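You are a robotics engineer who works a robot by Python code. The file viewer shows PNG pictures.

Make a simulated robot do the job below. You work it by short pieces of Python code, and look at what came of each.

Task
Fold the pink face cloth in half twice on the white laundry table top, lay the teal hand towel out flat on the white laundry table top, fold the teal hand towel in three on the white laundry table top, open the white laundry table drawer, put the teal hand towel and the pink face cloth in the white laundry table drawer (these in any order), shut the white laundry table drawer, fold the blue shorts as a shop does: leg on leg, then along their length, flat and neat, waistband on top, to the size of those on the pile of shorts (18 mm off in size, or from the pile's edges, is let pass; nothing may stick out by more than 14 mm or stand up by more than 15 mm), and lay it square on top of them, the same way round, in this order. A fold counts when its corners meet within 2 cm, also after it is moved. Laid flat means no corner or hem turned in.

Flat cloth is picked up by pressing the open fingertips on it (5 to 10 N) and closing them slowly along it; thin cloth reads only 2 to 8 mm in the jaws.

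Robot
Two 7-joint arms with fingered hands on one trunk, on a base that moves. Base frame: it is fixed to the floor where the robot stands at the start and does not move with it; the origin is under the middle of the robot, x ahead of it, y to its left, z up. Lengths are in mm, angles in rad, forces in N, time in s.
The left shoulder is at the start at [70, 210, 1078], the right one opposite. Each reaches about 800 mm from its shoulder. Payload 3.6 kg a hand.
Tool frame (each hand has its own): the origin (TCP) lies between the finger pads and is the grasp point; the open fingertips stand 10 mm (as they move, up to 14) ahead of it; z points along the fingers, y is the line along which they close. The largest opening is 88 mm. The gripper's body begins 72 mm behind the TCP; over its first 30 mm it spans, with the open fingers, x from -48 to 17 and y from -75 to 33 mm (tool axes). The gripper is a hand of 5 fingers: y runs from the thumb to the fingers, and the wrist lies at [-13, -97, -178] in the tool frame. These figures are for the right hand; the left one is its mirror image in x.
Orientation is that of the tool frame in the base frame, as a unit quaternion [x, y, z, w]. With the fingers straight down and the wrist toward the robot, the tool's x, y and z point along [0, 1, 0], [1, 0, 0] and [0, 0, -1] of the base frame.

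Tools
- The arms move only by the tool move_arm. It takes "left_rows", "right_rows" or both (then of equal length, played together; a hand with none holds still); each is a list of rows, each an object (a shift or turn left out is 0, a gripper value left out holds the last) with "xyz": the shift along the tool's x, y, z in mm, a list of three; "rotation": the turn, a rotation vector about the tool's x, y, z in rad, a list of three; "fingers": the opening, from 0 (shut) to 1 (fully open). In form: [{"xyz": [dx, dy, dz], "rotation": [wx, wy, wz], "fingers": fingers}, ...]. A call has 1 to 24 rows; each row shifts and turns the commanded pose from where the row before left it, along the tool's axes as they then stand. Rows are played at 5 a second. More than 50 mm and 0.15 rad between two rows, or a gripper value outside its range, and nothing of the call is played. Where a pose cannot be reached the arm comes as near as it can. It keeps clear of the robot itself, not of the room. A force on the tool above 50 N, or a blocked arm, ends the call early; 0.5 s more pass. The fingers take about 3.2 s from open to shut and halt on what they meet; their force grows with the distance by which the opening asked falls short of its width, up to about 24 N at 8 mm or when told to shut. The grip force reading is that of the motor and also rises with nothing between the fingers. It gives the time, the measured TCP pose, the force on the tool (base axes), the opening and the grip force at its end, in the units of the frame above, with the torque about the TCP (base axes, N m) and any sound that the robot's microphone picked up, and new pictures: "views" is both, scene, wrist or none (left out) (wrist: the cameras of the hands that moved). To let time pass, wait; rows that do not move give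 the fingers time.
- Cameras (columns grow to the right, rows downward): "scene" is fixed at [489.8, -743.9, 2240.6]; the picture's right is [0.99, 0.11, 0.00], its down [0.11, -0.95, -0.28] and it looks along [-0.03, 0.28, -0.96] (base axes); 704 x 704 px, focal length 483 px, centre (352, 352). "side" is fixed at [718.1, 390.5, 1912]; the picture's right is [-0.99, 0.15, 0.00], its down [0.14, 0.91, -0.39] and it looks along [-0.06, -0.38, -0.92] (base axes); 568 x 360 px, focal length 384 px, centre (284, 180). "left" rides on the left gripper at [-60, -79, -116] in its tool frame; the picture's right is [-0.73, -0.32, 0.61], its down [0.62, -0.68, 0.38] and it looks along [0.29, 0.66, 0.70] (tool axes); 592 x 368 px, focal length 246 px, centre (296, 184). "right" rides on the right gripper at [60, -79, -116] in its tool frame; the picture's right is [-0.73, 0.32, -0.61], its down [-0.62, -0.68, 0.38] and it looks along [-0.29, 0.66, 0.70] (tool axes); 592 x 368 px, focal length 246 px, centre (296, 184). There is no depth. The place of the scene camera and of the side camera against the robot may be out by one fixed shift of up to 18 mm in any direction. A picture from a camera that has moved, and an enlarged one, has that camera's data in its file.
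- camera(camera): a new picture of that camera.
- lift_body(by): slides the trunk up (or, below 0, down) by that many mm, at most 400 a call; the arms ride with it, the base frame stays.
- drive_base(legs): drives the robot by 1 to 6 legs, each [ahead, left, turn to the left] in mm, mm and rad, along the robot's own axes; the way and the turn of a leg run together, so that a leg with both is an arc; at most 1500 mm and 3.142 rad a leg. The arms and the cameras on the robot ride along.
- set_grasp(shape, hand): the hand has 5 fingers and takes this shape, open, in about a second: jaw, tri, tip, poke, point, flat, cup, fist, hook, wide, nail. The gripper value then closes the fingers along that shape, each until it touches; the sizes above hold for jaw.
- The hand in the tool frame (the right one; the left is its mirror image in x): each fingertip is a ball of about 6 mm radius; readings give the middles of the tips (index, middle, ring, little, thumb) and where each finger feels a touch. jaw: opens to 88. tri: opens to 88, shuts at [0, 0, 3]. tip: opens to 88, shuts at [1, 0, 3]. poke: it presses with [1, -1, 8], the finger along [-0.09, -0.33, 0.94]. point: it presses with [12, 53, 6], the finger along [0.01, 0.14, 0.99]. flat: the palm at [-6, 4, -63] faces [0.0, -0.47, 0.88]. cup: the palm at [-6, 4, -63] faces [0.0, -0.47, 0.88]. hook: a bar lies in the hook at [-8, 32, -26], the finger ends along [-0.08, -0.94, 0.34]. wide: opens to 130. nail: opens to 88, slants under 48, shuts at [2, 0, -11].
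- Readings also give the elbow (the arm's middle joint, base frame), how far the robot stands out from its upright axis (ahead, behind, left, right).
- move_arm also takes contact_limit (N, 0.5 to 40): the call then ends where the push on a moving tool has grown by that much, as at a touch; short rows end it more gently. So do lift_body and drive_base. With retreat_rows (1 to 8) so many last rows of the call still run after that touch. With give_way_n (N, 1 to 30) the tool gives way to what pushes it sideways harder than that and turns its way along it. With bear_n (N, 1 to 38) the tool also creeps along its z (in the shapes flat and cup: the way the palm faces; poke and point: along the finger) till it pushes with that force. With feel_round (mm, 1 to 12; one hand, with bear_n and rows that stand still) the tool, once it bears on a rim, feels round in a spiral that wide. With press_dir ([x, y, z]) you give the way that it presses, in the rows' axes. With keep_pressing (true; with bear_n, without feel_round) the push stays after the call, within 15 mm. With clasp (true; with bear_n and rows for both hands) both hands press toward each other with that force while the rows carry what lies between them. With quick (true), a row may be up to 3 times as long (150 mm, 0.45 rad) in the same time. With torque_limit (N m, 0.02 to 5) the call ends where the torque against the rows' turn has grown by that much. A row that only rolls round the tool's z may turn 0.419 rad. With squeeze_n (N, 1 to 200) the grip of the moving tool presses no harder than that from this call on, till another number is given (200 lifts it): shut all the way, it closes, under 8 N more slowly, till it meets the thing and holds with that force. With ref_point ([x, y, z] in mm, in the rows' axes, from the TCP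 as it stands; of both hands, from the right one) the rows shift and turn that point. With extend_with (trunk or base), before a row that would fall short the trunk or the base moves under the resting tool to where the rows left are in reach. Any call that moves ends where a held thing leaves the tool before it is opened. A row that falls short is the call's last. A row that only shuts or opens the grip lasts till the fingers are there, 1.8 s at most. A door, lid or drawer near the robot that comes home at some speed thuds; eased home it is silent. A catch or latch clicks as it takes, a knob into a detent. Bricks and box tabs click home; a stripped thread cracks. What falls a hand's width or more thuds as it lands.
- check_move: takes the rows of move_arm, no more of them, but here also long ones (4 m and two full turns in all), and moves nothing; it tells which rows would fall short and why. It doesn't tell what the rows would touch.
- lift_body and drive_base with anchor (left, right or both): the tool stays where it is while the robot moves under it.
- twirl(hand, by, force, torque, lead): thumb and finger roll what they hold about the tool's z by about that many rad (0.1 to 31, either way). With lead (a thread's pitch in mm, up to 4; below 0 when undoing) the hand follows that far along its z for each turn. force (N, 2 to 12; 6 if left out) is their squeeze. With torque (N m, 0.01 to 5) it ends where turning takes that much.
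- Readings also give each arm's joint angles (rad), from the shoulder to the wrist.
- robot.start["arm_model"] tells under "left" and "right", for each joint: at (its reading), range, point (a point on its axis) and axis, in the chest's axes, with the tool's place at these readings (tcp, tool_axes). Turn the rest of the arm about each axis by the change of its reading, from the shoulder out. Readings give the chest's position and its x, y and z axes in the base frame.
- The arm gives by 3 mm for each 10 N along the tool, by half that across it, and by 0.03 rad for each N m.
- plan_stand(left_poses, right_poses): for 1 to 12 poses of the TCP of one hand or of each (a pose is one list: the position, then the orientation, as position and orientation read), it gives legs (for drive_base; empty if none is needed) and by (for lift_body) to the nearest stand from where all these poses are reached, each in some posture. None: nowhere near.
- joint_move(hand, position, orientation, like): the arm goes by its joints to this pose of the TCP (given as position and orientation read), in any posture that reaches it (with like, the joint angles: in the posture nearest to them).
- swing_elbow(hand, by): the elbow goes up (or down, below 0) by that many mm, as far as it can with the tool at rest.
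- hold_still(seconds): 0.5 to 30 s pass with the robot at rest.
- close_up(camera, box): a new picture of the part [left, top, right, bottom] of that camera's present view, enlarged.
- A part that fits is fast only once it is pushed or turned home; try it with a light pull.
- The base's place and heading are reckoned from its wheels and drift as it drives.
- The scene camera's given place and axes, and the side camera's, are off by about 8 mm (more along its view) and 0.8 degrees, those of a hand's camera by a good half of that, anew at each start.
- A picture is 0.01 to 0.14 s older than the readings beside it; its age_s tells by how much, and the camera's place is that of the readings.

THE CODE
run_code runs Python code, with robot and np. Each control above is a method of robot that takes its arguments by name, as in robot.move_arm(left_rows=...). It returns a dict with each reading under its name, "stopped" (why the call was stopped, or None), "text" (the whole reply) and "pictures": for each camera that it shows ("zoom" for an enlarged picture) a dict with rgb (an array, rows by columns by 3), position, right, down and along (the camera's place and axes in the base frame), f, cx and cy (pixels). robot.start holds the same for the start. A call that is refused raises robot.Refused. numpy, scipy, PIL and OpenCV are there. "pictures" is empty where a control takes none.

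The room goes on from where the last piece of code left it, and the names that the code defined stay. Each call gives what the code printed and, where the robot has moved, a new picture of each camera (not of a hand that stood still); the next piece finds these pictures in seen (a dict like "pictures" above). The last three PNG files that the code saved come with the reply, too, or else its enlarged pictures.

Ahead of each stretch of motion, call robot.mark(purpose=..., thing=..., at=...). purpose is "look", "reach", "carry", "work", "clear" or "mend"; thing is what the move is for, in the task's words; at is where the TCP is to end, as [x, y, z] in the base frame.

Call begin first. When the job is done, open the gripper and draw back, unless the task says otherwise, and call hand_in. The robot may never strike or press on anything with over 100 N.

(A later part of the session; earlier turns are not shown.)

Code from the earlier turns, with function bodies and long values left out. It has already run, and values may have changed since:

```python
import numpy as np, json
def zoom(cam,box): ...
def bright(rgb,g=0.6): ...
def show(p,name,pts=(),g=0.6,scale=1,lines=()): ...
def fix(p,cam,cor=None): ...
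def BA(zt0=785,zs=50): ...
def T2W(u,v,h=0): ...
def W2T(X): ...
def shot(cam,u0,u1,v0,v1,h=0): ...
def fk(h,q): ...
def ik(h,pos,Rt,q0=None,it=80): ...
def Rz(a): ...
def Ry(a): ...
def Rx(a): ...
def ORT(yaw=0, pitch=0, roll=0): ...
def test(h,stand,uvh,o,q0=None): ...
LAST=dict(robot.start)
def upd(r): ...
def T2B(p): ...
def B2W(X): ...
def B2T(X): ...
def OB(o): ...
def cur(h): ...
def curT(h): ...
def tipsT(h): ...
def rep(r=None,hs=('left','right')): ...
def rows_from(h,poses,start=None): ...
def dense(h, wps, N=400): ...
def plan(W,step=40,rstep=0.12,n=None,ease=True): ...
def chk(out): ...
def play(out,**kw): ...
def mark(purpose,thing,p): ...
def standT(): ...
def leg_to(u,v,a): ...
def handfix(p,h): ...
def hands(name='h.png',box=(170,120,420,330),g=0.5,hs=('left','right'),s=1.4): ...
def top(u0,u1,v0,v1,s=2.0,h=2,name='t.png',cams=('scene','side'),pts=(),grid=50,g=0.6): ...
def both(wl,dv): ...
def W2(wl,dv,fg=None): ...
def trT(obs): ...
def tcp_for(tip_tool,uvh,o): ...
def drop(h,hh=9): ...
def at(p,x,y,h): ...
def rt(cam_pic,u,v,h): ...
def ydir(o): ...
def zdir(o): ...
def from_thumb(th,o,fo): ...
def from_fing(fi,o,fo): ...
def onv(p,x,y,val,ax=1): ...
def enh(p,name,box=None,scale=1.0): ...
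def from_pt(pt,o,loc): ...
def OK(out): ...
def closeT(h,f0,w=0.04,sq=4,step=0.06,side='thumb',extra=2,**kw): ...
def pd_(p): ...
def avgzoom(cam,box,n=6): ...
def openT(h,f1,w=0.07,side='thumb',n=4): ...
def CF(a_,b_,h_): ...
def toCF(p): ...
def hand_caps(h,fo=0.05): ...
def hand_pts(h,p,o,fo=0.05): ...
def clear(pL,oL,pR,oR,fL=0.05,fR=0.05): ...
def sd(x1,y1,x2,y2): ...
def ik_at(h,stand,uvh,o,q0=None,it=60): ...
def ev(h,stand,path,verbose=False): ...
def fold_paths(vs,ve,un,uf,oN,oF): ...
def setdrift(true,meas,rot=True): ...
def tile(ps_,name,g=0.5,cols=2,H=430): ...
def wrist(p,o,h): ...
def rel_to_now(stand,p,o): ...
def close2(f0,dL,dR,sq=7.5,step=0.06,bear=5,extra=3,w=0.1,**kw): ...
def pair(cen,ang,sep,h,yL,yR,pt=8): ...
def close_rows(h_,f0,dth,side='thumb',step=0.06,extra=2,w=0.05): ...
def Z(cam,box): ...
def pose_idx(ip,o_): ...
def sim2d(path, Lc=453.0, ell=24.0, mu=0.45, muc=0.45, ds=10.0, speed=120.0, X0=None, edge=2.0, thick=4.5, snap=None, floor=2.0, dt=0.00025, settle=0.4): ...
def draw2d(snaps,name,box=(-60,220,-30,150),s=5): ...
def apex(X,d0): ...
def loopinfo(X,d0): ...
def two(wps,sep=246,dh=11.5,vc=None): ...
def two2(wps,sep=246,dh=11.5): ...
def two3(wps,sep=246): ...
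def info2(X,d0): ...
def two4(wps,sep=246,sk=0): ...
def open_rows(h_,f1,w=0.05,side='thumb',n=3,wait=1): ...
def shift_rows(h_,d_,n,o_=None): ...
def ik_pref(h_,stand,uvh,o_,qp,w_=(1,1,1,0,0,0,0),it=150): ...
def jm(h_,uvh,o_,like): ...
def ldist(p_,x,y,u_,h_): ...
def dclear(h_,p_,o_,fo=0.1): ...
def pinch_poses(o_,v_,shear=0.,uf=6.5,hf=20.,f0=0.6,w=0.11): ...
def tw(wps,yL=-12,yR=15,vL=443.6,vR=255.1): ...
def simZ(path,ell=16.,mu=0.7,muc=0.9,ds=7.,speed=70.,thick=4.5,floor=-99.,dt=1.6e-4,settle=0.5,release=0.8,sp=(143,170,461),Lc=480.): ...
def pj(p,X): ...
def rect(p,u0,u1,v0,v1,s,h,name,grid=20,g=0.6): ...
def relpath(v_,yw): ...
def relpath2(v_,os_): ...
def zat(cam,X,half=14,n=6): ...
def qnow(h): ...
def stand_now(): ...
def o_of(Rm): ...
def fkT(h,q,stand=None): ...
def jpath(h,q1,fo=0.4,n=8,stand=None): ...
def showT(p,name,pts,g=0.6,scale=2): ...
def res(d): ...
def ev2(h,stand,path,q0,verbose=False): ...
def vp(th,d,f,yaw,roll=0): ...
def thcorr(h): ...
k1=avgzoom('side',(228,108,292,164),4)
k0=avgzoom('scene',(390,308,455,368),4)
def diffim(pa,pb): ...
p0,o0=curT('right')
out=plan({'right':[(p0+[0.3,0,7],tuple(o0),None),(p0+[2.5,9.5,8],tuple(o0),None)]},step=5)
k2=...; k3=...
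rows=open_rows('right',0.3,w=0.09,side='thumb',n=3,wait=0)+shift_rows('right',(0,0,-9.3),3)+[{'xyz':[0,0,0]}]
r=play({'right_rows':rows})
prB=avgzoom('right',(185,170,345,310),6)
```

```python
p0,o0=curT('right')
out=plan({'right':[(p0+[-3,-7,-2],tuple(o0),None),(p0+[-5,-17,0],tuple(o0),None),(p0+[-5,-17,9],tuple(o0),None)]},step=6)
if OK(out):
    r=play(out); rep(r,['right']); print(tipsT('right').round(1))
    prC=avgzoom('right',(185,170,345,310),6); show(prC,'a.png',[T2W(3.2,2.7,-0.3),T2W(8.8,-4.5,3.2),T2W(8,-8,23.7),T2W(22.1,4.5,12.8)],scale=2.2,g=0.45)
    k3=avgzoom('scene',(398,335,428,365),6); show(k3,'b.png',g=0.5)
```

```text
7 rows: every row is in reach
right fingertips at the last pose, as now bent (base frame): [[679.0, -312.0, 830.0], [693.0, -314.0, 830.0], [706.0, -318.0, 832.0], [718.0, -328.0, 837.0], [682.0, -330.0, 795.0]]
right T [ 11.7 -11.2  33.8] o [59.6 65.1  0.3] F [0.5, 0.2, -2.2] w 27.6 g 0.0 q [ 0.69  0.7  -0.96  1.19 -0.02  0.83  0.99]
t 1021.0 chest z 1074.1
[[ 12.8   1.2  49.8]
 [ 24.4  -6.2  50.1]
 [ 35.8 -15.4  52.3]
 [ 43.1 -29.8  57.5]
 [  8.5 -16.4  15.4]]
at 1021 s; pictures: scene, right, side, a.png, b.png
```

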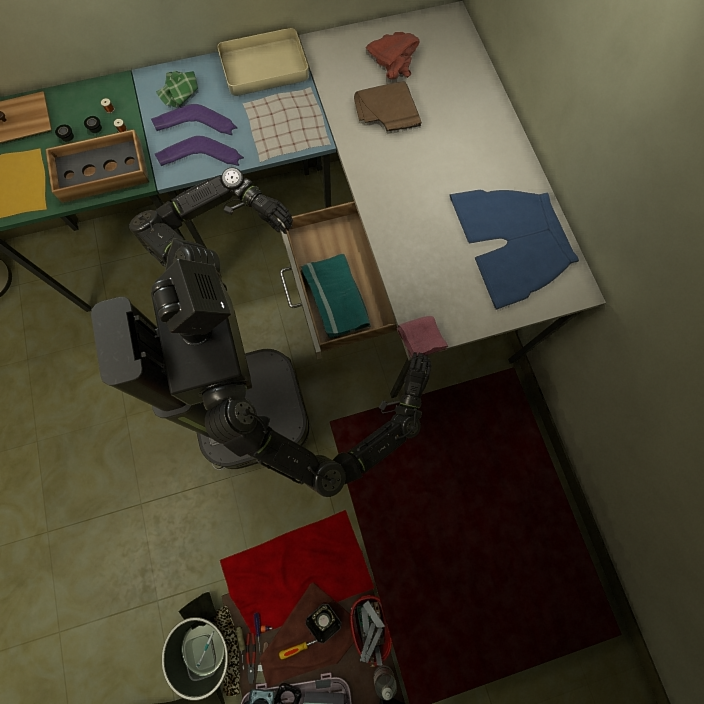

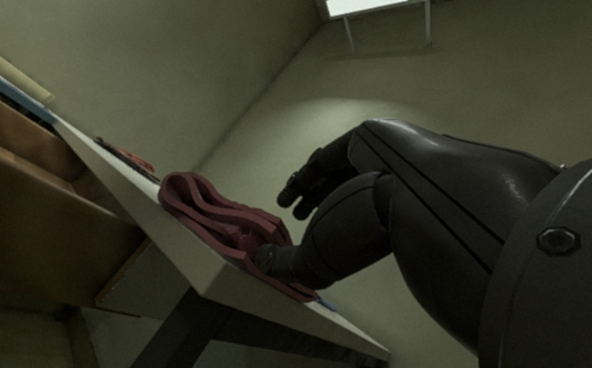

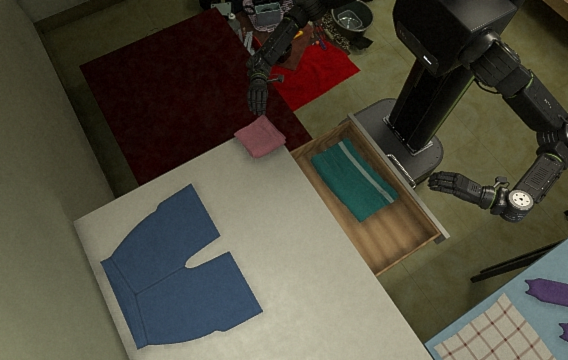

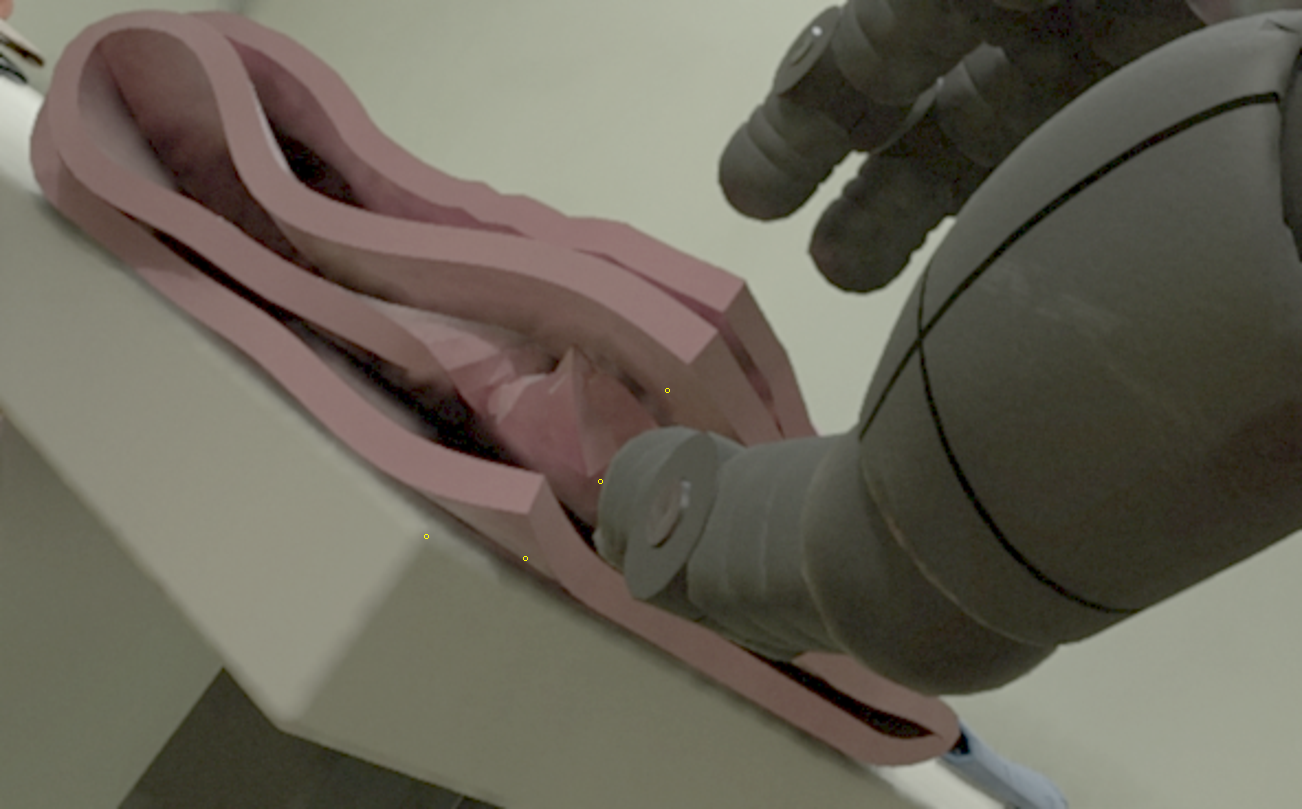

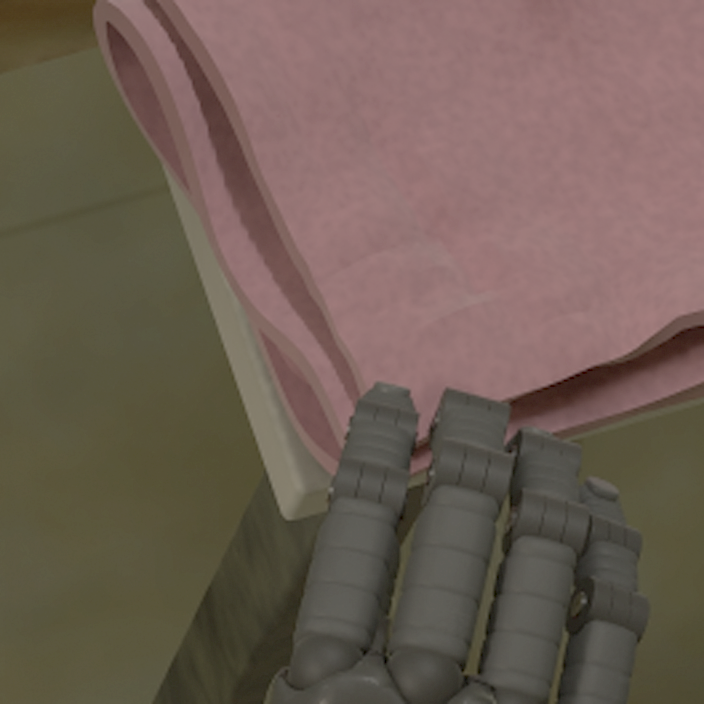

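```python
th=tipsT('right')[4]
rows=open_rows('right',0.45,w=0.31,side='thumb',n=2,wait=0)
d1=np.array([11.5,-8,20.5])-th; d2=np.array([0.3,9,0])
Rm=ORT(*curT('right')[1])
rows[0]['xyz']=list(np.array(rows[0]['xyz'])+Rm.T@(d1*[0.4,0.2,0.6])); rows[1]['xyz']=list(np.array(rows[1]['xyz'])+Rm.T@(d1*[0.6,0.8,0.4]))
rows+=shift_rows('right',d2,2)
r=play({'right_rows':rows}); rep(r,['right']); print(tipsT('right').round(1))
prC=avgzoom('right',(185,170,345,310),6); show(prC,'a.png',[T2W(3.2,2.7,-0.3)],scale=2.2,g=0.45)
```

```text
right T [16.4  9.  44.6] o [59.6 65.1  0.3] F [0.4, 0.1, -2.2] w 39.3 g 0.1 q [ 0.71  0.67 -0.96  1.22 -0.03  0.77  1.  ]
t 1022.4 chest z 1074.1
[[19.  24.1 66.8]
 [31.3 16.4 66.9]
 [41.6  6.5 68.4]
 [48.9 -7.6 74. ]
 [11.9  0.3 19.9]]
at 1022 s; pictures: scene, right, side, a.png
```

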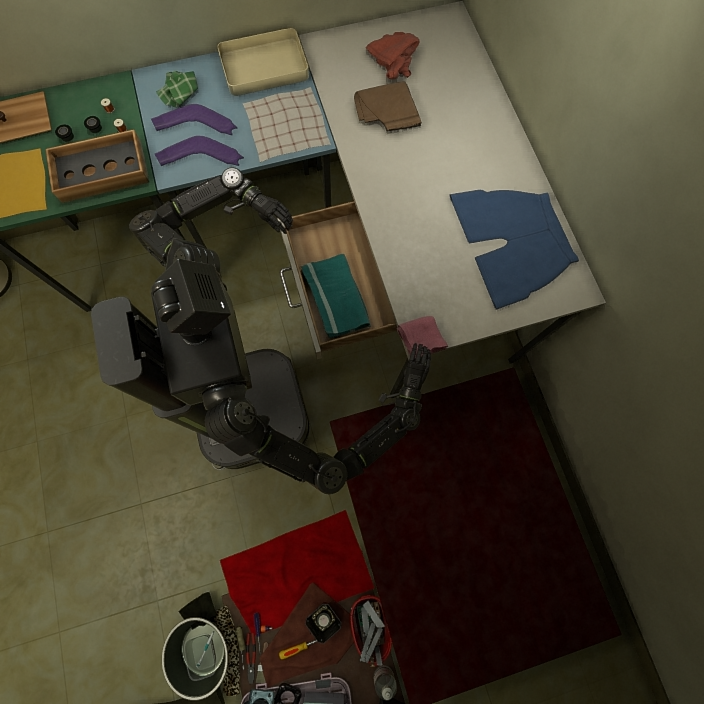

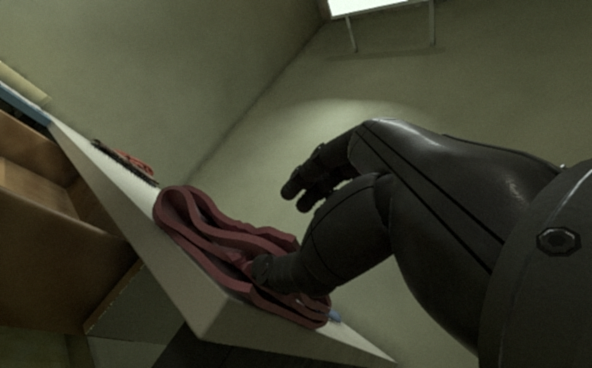

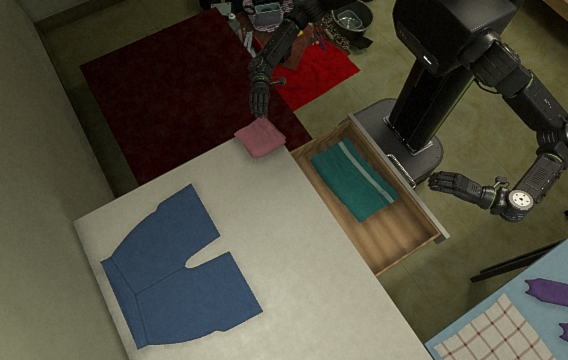

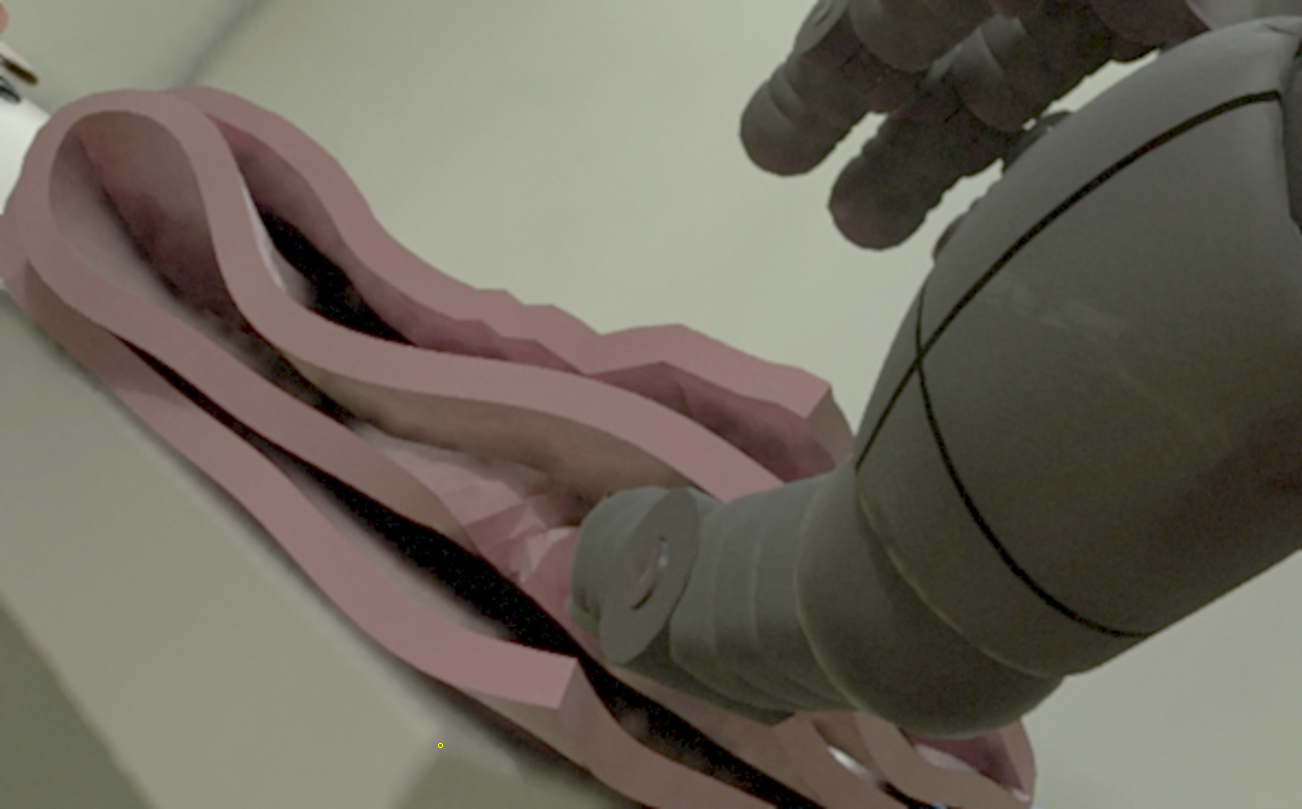

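```python
Rm=ORT(*curT('right')[1]); dn=[float(x) for x in Rm.T@np.array([0,0,-1.])]; print(dn,pd_(65))
rows=shift_rows('right',(0.3,1.0,-5),2)
r=play({'right_rows':rows})
r=play({'right_rows':[{'xyz':[0,0,0]}]*4},bear_n=2,press_dir=dn); rep(r,['right']); print(tipsT('right').round(1))
prC=avgzoom('right',(185,170,345,310),6); show(prC,'a.png',[T2W(3.2,2.7,-0.3)],scale=2.2,g=0.45)
```

```text
[-0.0018823181117608887, -0.9071273045144629, 0.42085212400895766] [0, -0.9063077870366499, 0.42261826174069944]
right T [16.3  9.8 34.7] o [59.6 65.1  0.3] F [0.3, -0.4, -1.0] w 39.3 g 0.0 q [ 0.7   0.65 -0.96  1.19 -0.03  0.79  0.98]
t 1024.3 chest z 1074.1
[[18.9 24.9 56.9]
 [31.2 17.2 57. ]
 [41.5  7.3 58.5]
 [48.8 -6.8 64.1]
 [11.8  1.1 10. ]]
at 1024 s; pictures: scene, right, side, a.png
```

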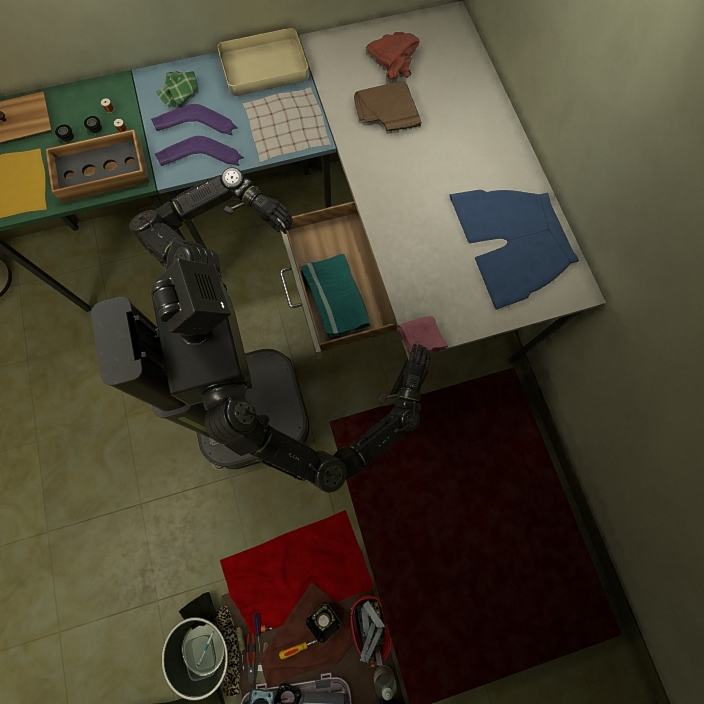

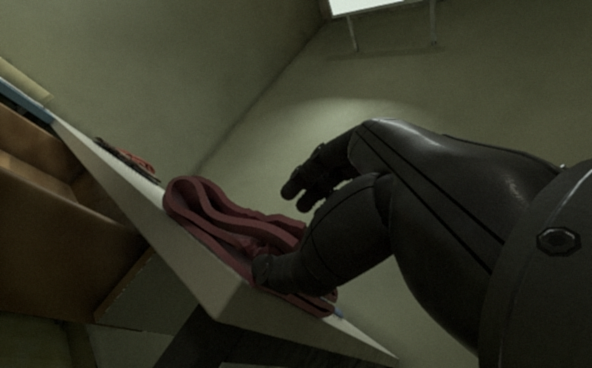

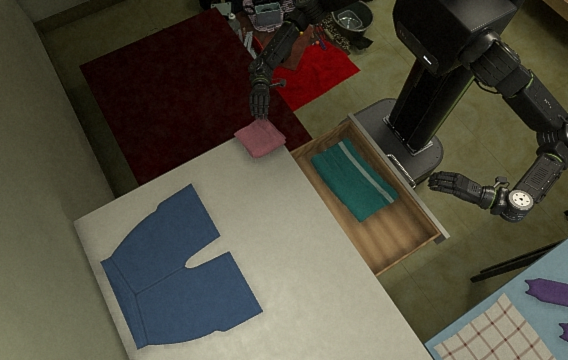

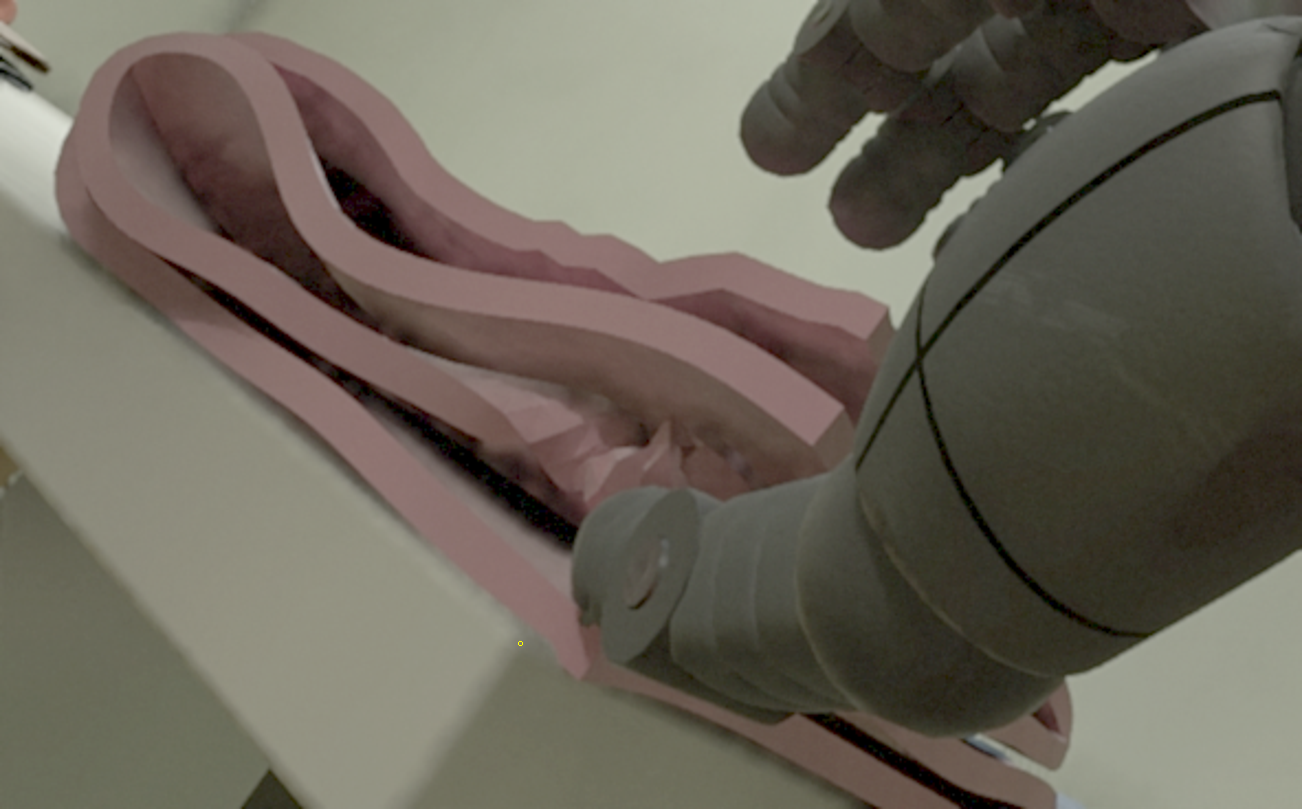

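```python
mark('work','pink face cloth',(16,1,25))
th=tipsT('right')[4]; p0,o0=curT('right')
def arc_rows(phis,Rr=11.3,cv=4,ch=-1.5,du=0):
    ps=[]
    for i,ph in enumerate(phis):
        t=np.array([th[0]+du*(i+1)/len(phis),cv-Rr*np.sin(np.radians(ph)),ch+Rr*np.cos(np.radians(ph))])
        ps.append((T2B(p0+t-th),OB(tuple(o0)),None))
    return rows_from('right',ps)
k1=avgzoom('side',(228,108,292,164),4); k0=avgzoom('scene',(390,308,455,368),4)
r=play({'right_rows':arc_rows([22,32,44,56,66])}); rep(r,['right']); print(tipsT('right').round(1))
prC=avgzoom('right',(185,170,345,310),6); show(prC,'a.png',[T2W(3.2,2.7,-0.3)],scale=2.2,g=0.45)
k2=avgzoom('side',(228,108,292,164),4); k3=avgzoom('scene',(390,308,455,368),4)
tile([{'rgb':diffim(k1,k2)},{'rgb':diffim(k0,k3)}],'b.png',H=700,g=1)
```

```text
right T [16.9  2.1 27.1] o [59.6 65.   0.2] F [0.2, 0.0, -1.4] w 41.7 g 0.1 q [ 0.7   0.65 -0.96  1.15 -0.03  0.82  0.97]
t 1025.9 chest z 1074.1
[[ 19.5  17.2  49.3]
 [ 31.8   9.5  49.4]
 [ 42.1  -0.4  50.8]
 [ 49.4 -14.5  56.5]
 [ 12.5  -7.3  -0.6]]
at 1026 s; pictures: scene, right, side, a.png, b.png
```

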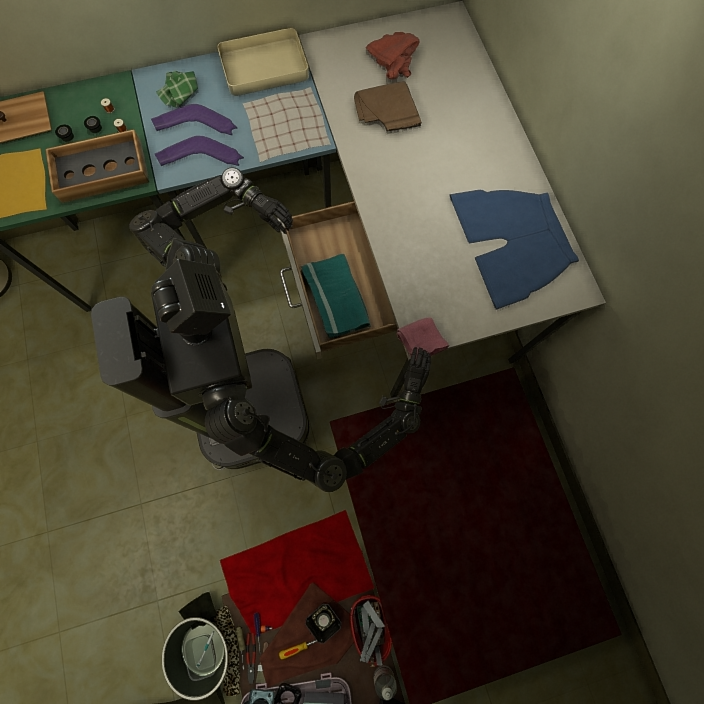

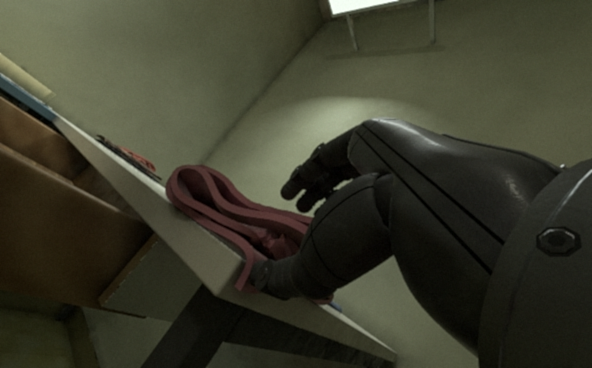

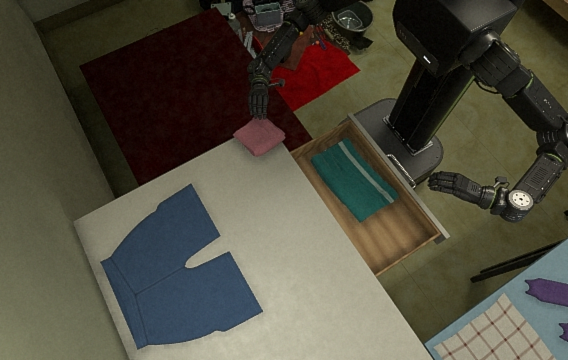

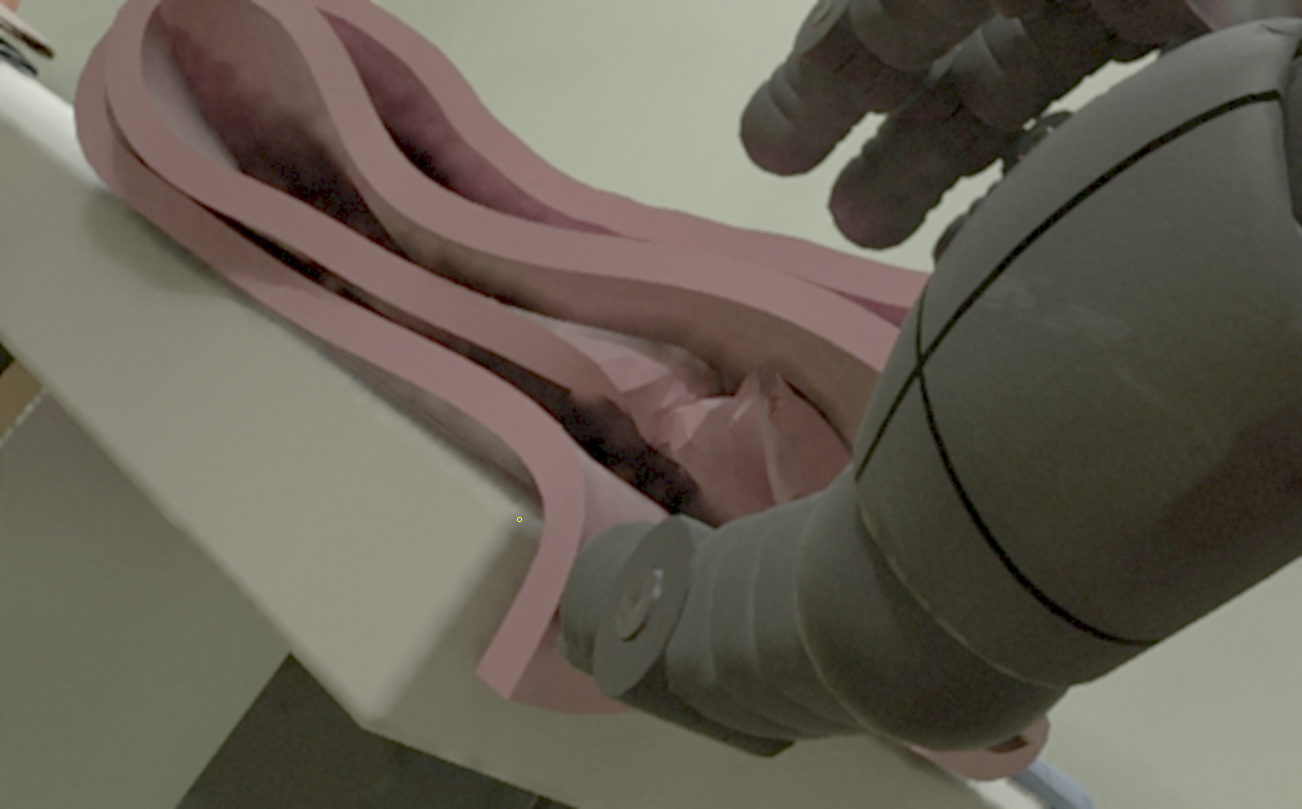

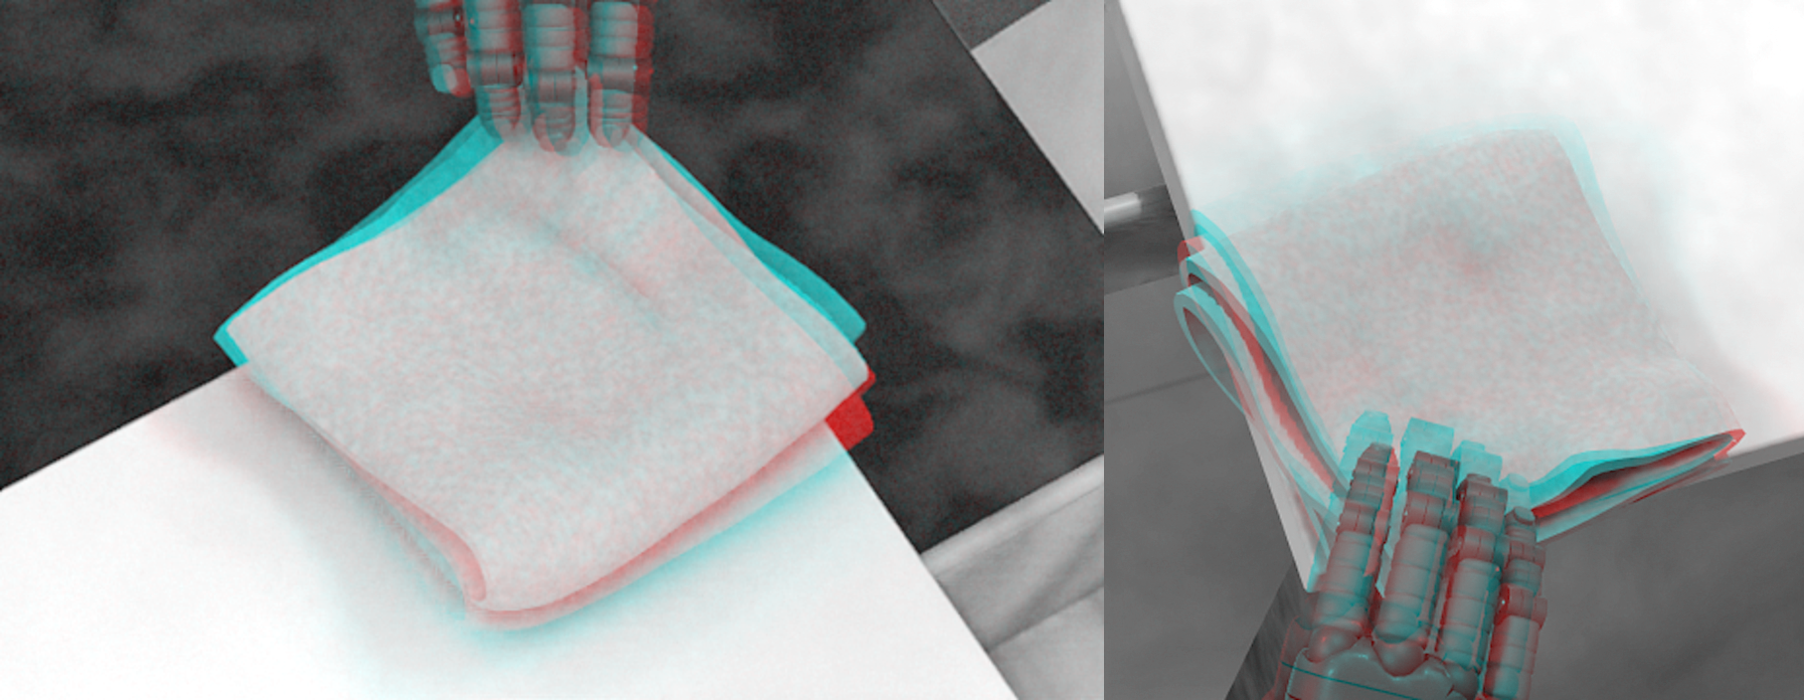

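```python
r=play({'right_rows':shift_rows('right',(0,-0.3,-4),2)}); print(tipsT('right')[4].round(1),LAST['right_force'])
th=tipsT('right')[4]
oD=(58,70,0); fD=0.72
tc=np.array([0,-0.9,-1.2])
W_={'right':[(from_thumb(np.array((10,-20,-3))-tc,(60,65,0),0.55),(60,65,0),0.6),(from_thumb(np.array((12,-36,-6))-tc,(59,67,0),0.66),(59,67,0),fD),(from_thumb(np.array((16,-38,-20))-tc,oD,fD),oD,fD)]}
out=plan(W_,step=10)
if OK(out):
    mark('reach','pink face cloth',(28,2,15))
    r=play(out); rep(r,['right']); print(tipsT('right').round(1))
    prA=avgzoom('right',(170,150,340,300),6); show(prA,'a.png',[T2W(3.2,2.7,-0.3)],scale=2.2,g=0.45)
```

```text
[11.9 -5.9 -0.9] [1.7, -2.1, -0.3]
6 rows: every row is in reach
right fingertips at the last pose, as now bent (base frame): [[695.0, -321.0, 821.0], [709.0, -324.0, 821.0], [722.0, -329.0, 822.0], [734.0, -339.0, 827.0], [697.0, -340.0, 772.0]]
right T [ 21.8 -26.8  17.7] o [57.7 70.1  0.3] F [0.7, 0.0, -2.3] w 61.5 g 0.0 q [ 0.67  0.61 -0.9   1.    0.01  0.98  0.92]
t 1028.8 chest z 1074.1
[[ 25.5 -11.5  51. ]
 [ 37.9 -18.3  51.1]
 [ 47.7 -27.   53.6]
 [ 52.6 -43.2  56.7]
 [ 15.8 -36.1 -19.5]]
at 1029 s; pictures: scene, right, side, a.png
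```

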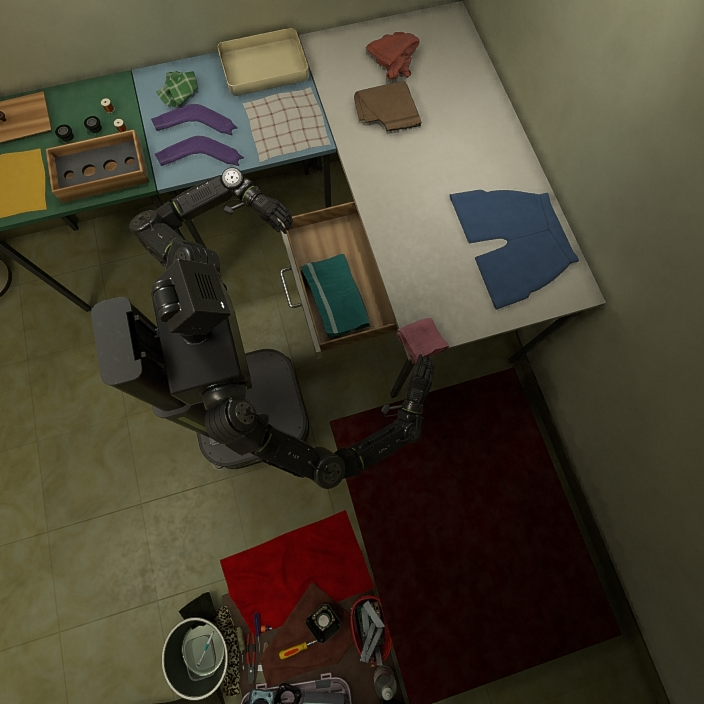

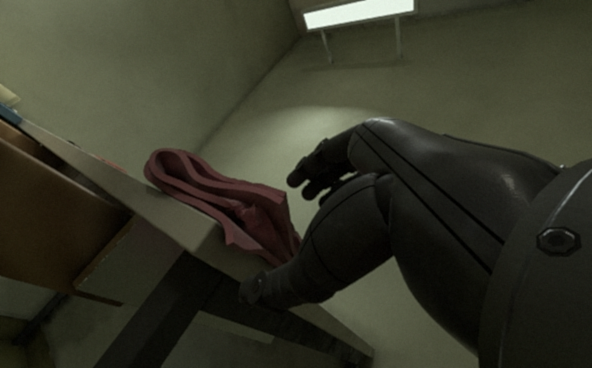

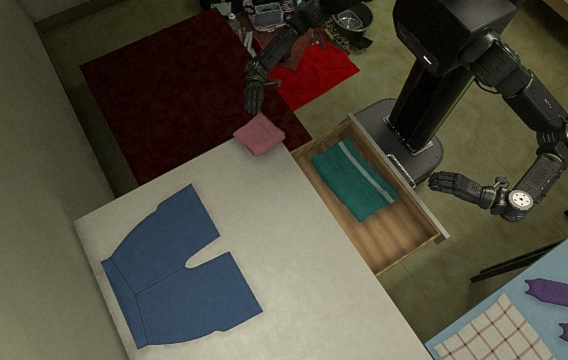

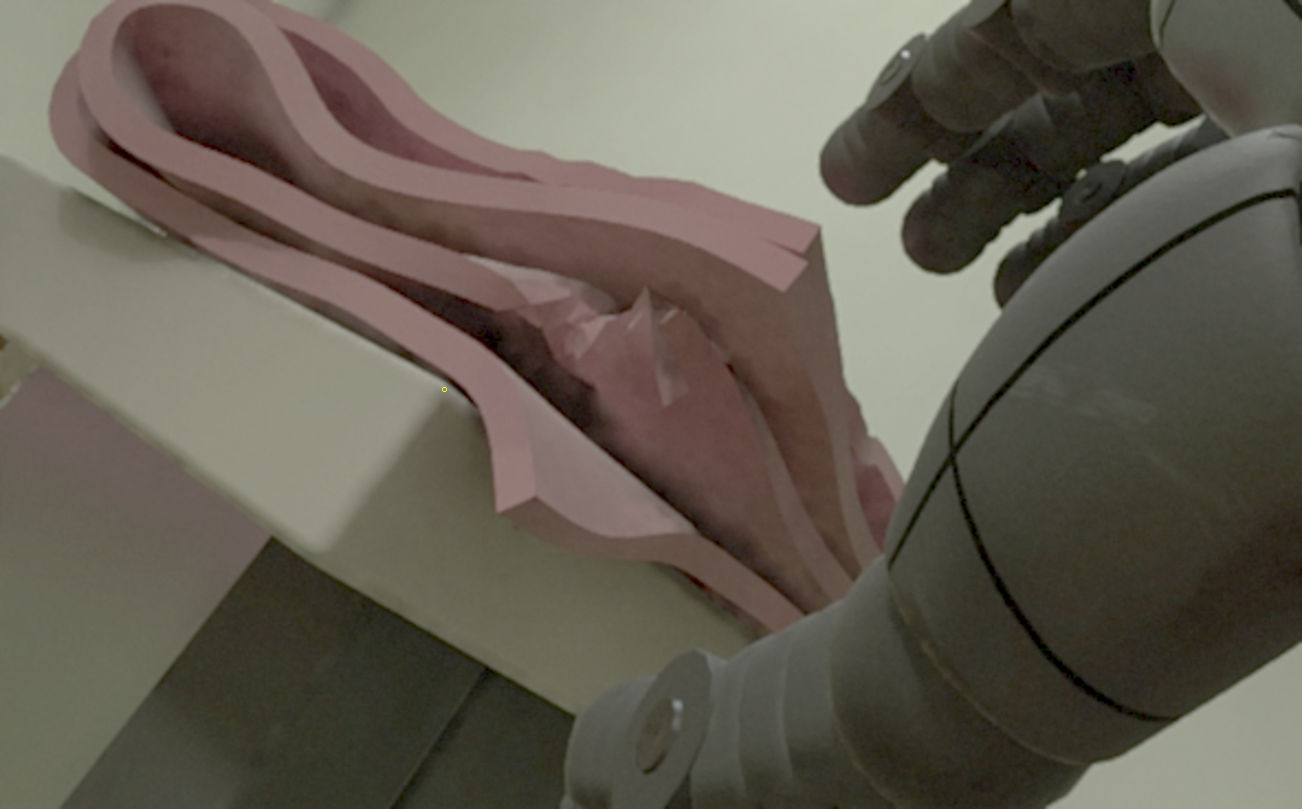

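```python
p0,o0=curT('right'); th=tipsT('right')[4]
out=plan({'right':[(p0+np.array([23,-5.6,-18.5])-th,tuple(o0),None)]},step=11)
if OK(out):
    r=play(out); rep(r,['right']); print(tipsT('right').round(1))
    prB=avgzoom('right',(170,170,340,320),6); show(prB,'a.png',[T2W(3.2,2.7,-0.3)],scale=2.2,g=0.45)
    k3=avgzoom('scene',(395,310,455,370),6); k2=avgzoom('side',(228,103,292,159),4); tile([k3,k2],'b.png',H=700)
```

```text
5 rows: every row is in reach
right fingertips at the last pose, as now bent (base frame): [[691.0, -287.0, 832.0], [704.0, -289.0, 832.0], [718.0, -294.0, 834.0], [728.0, -306.0, 837.0], [691.0, -314.0, 761.0]]
right T [29.4  3.8 18.5] o [57.7 70.1  0.3] F [0.1, 0.0, -2.1] w 61.5 g 0.0 q [ 0.68  0.55 -0.91  1.    0.    0.93  0.9 ]
t 1030.3 chest z 1074.1
[[ 33.2  19.1  51.8]
 [ 45.6  12.3  51.9]
 [ 55.3   3.6  54.4]
 [ 60.2 -12.5  57.5]
 [ 23.4  -5.4 -18.7]]
at 1030 s; pictures: scene, right, side, a.png, b.png
```

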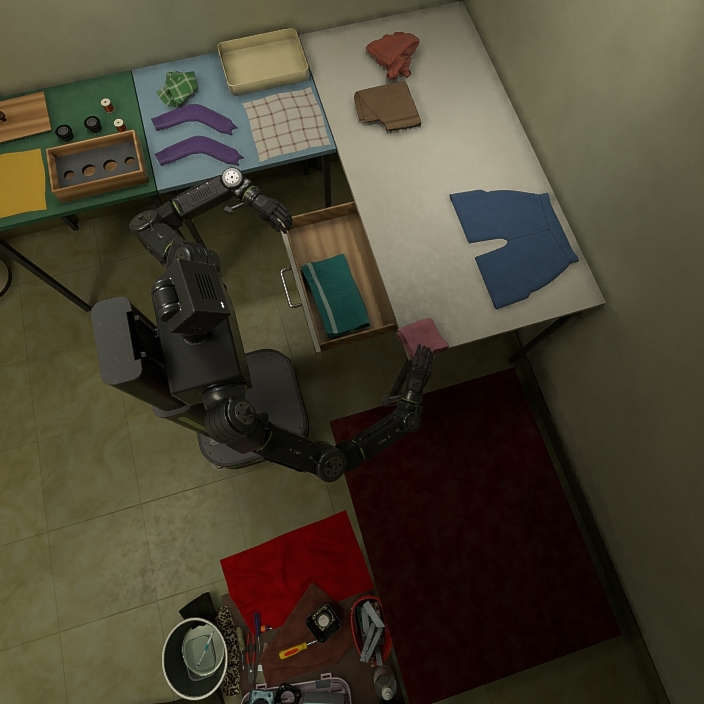

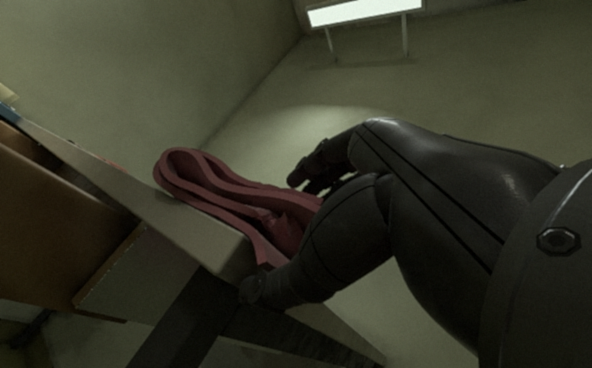

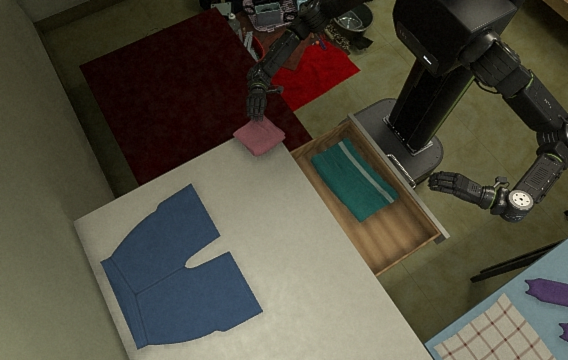

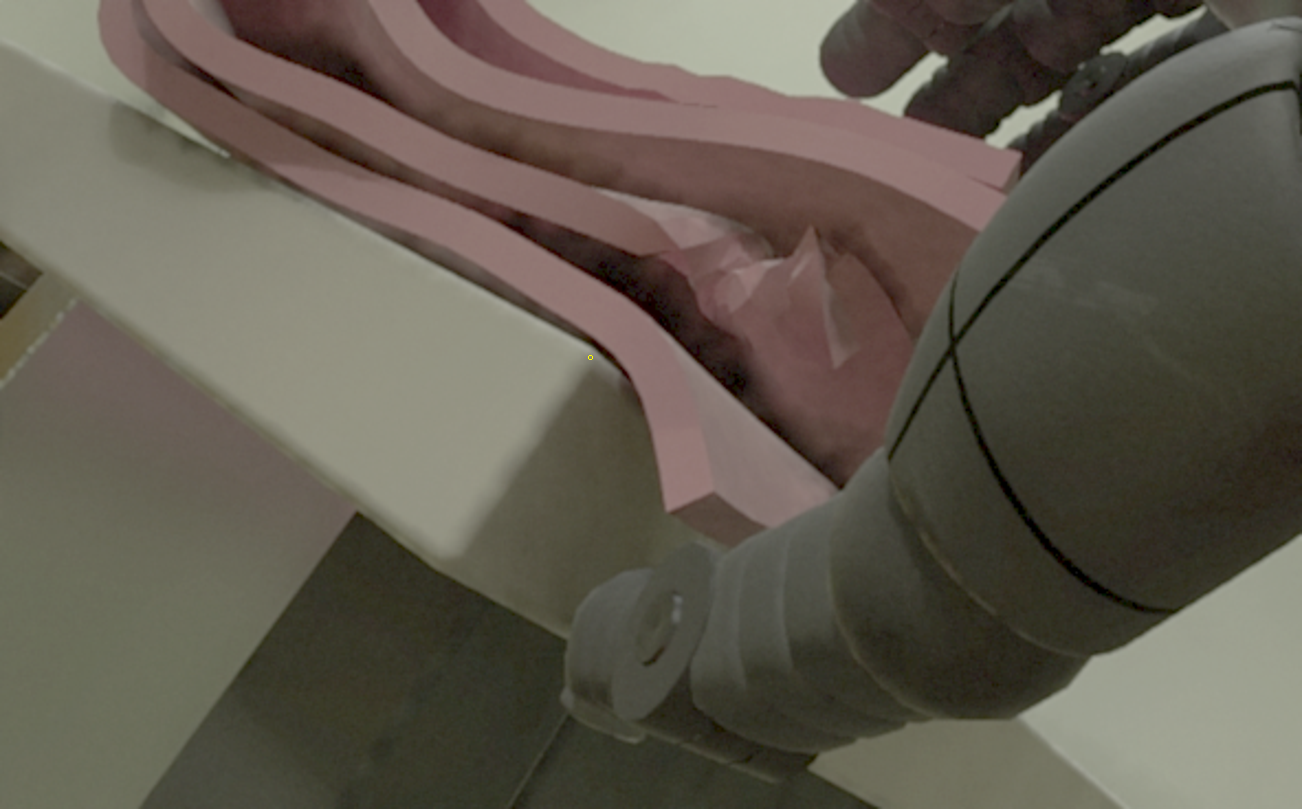

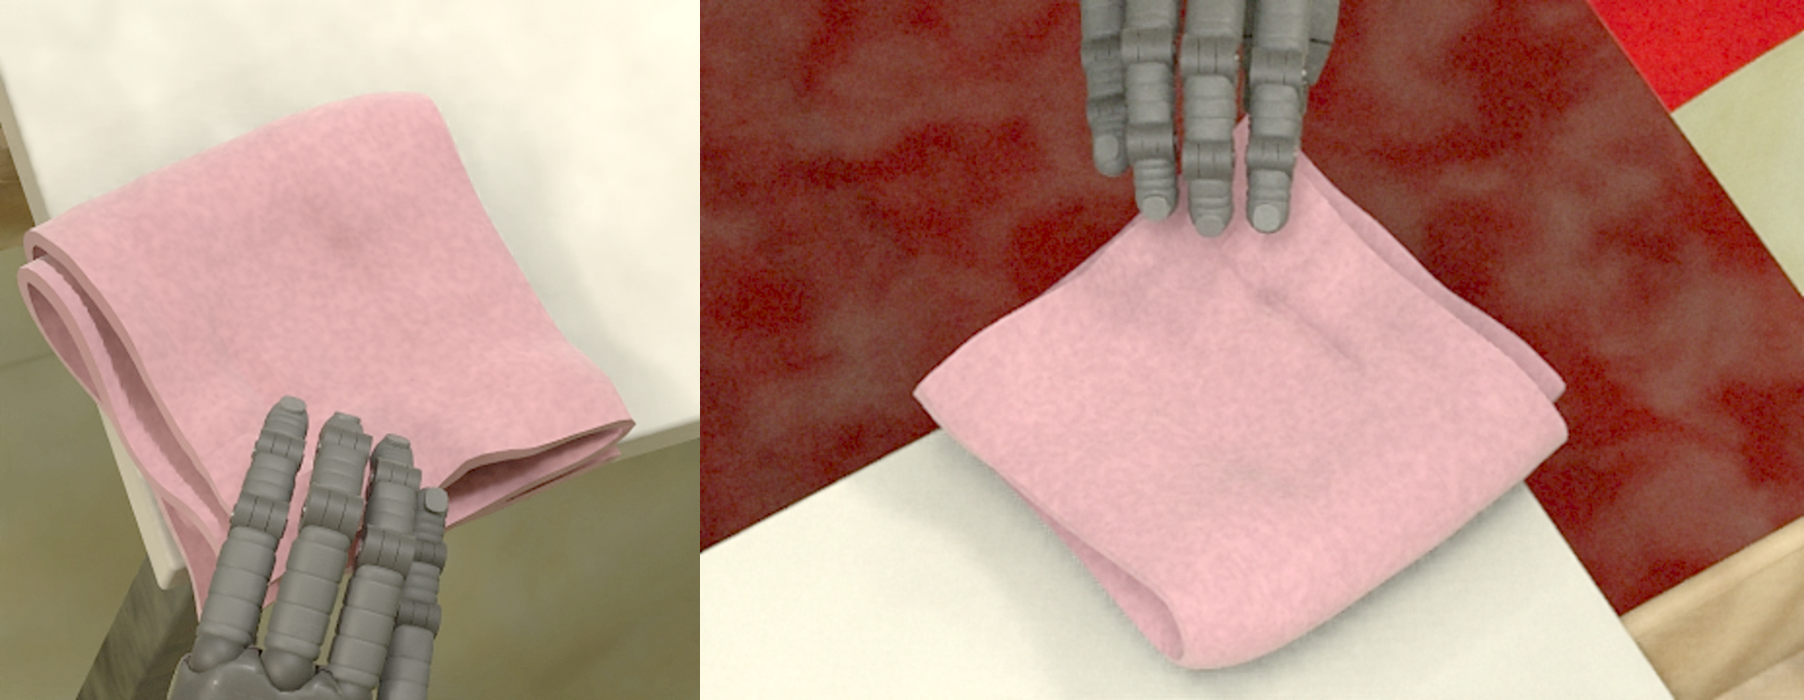

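```python
A_pts={'table':(440,388),'BR':(517,505),'BL':(812,240),'knot_tip':(645,290),'knot_low':(668,405)}
B_pts={'table':(590,355),'BR':(692,503),'BL':(1012,170),'knot_tip':(812,230),'knot_low':(836,368)}
for k_ in A_pts:
    print(k_,trT([(prA,A_pts[k_][0]/2.2,A_pts[k_][1]/2.2),(prB,B_pts[k_][0]/2.2,B_pts[k_][1]/2.2)]))
for hh in (24,27,30): print(at(prA,795/2.2,276/2.2,hh).round(1))
```

```text
table (array([ 1.1,  1. , -0.5]), [0.1, 0.1])
BR (array([  6.5, -12.7,  -6.3]), [0.1, 0.1])
BL (array([ 17.5, -16.5,  36.2]), [0.2, 0.2])
knot_tip (array([14.9, -1.4, 22.1]), [0.1, 0.1])
knot_low (array([25.2, -5.5, 13.1]), [0.0, 0.0])
[ -0.3 -32.3  24. ]
[  7.3 -26.   27. ]
[ 14.9 -19.6  30. ]
at 1030 s; pictures: none, as the robot has not moved
```

```python
tc=np.array([0,-0.5,-1.0]); oK=(56,72,0)
W_={'right':[(from_thumb(np.array(t)-tc,oK,f_),oK,f_) for t,f_ in [((20,-26,-15),0.62),((18,-27,4),0.5),((21,-16,6),0.42),((23,-8.8,4.5),0.42)]]}
out=plan(W_,step=10)
if OK(out):
    mark('mend','pink face cloth',(27,-2,20))
    r=play(out); rep(r,['right']); print(tipsT('right').round(1))
    prB=avgzoom('right',(190,170,340,310),6); show(prB,'a.png',[T2W(3.2,2.7,-0.3),T2W(25.2,-5.5,13.1)],scale=2.2,g=0.45)
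```

```text
8 rows: every row is in reach
right fingertips at the last pose, as now bent (base frame): [[691.0, -296.0, 844.0], [705.0, -299.0, 844.0], [718.0, -304.0, 846.0], [728.0, -317.0, 849.0], [691.0, -321.0, 772.0]]
right T [25.7 -4.1 29.7] o [56.5 71.9 -0.4] F [0.5, 0.5, -2.1] w 36.3 g 0.1 q [ 0.64  0.58 -0.87  1.07  0.03  0.9   0.87]
t 1032.3 chest z 1074.1
[[ 27.5   8.2  52.1]
 [ 38.3   0.1  51. ]
 [ 49.2 -11.   53.2]
 [ 55.1 -25.2  58.4]
 [ 23.9  -8.1   5.7]]
at 1032 s; pictures: scene, right, side, a.png
```

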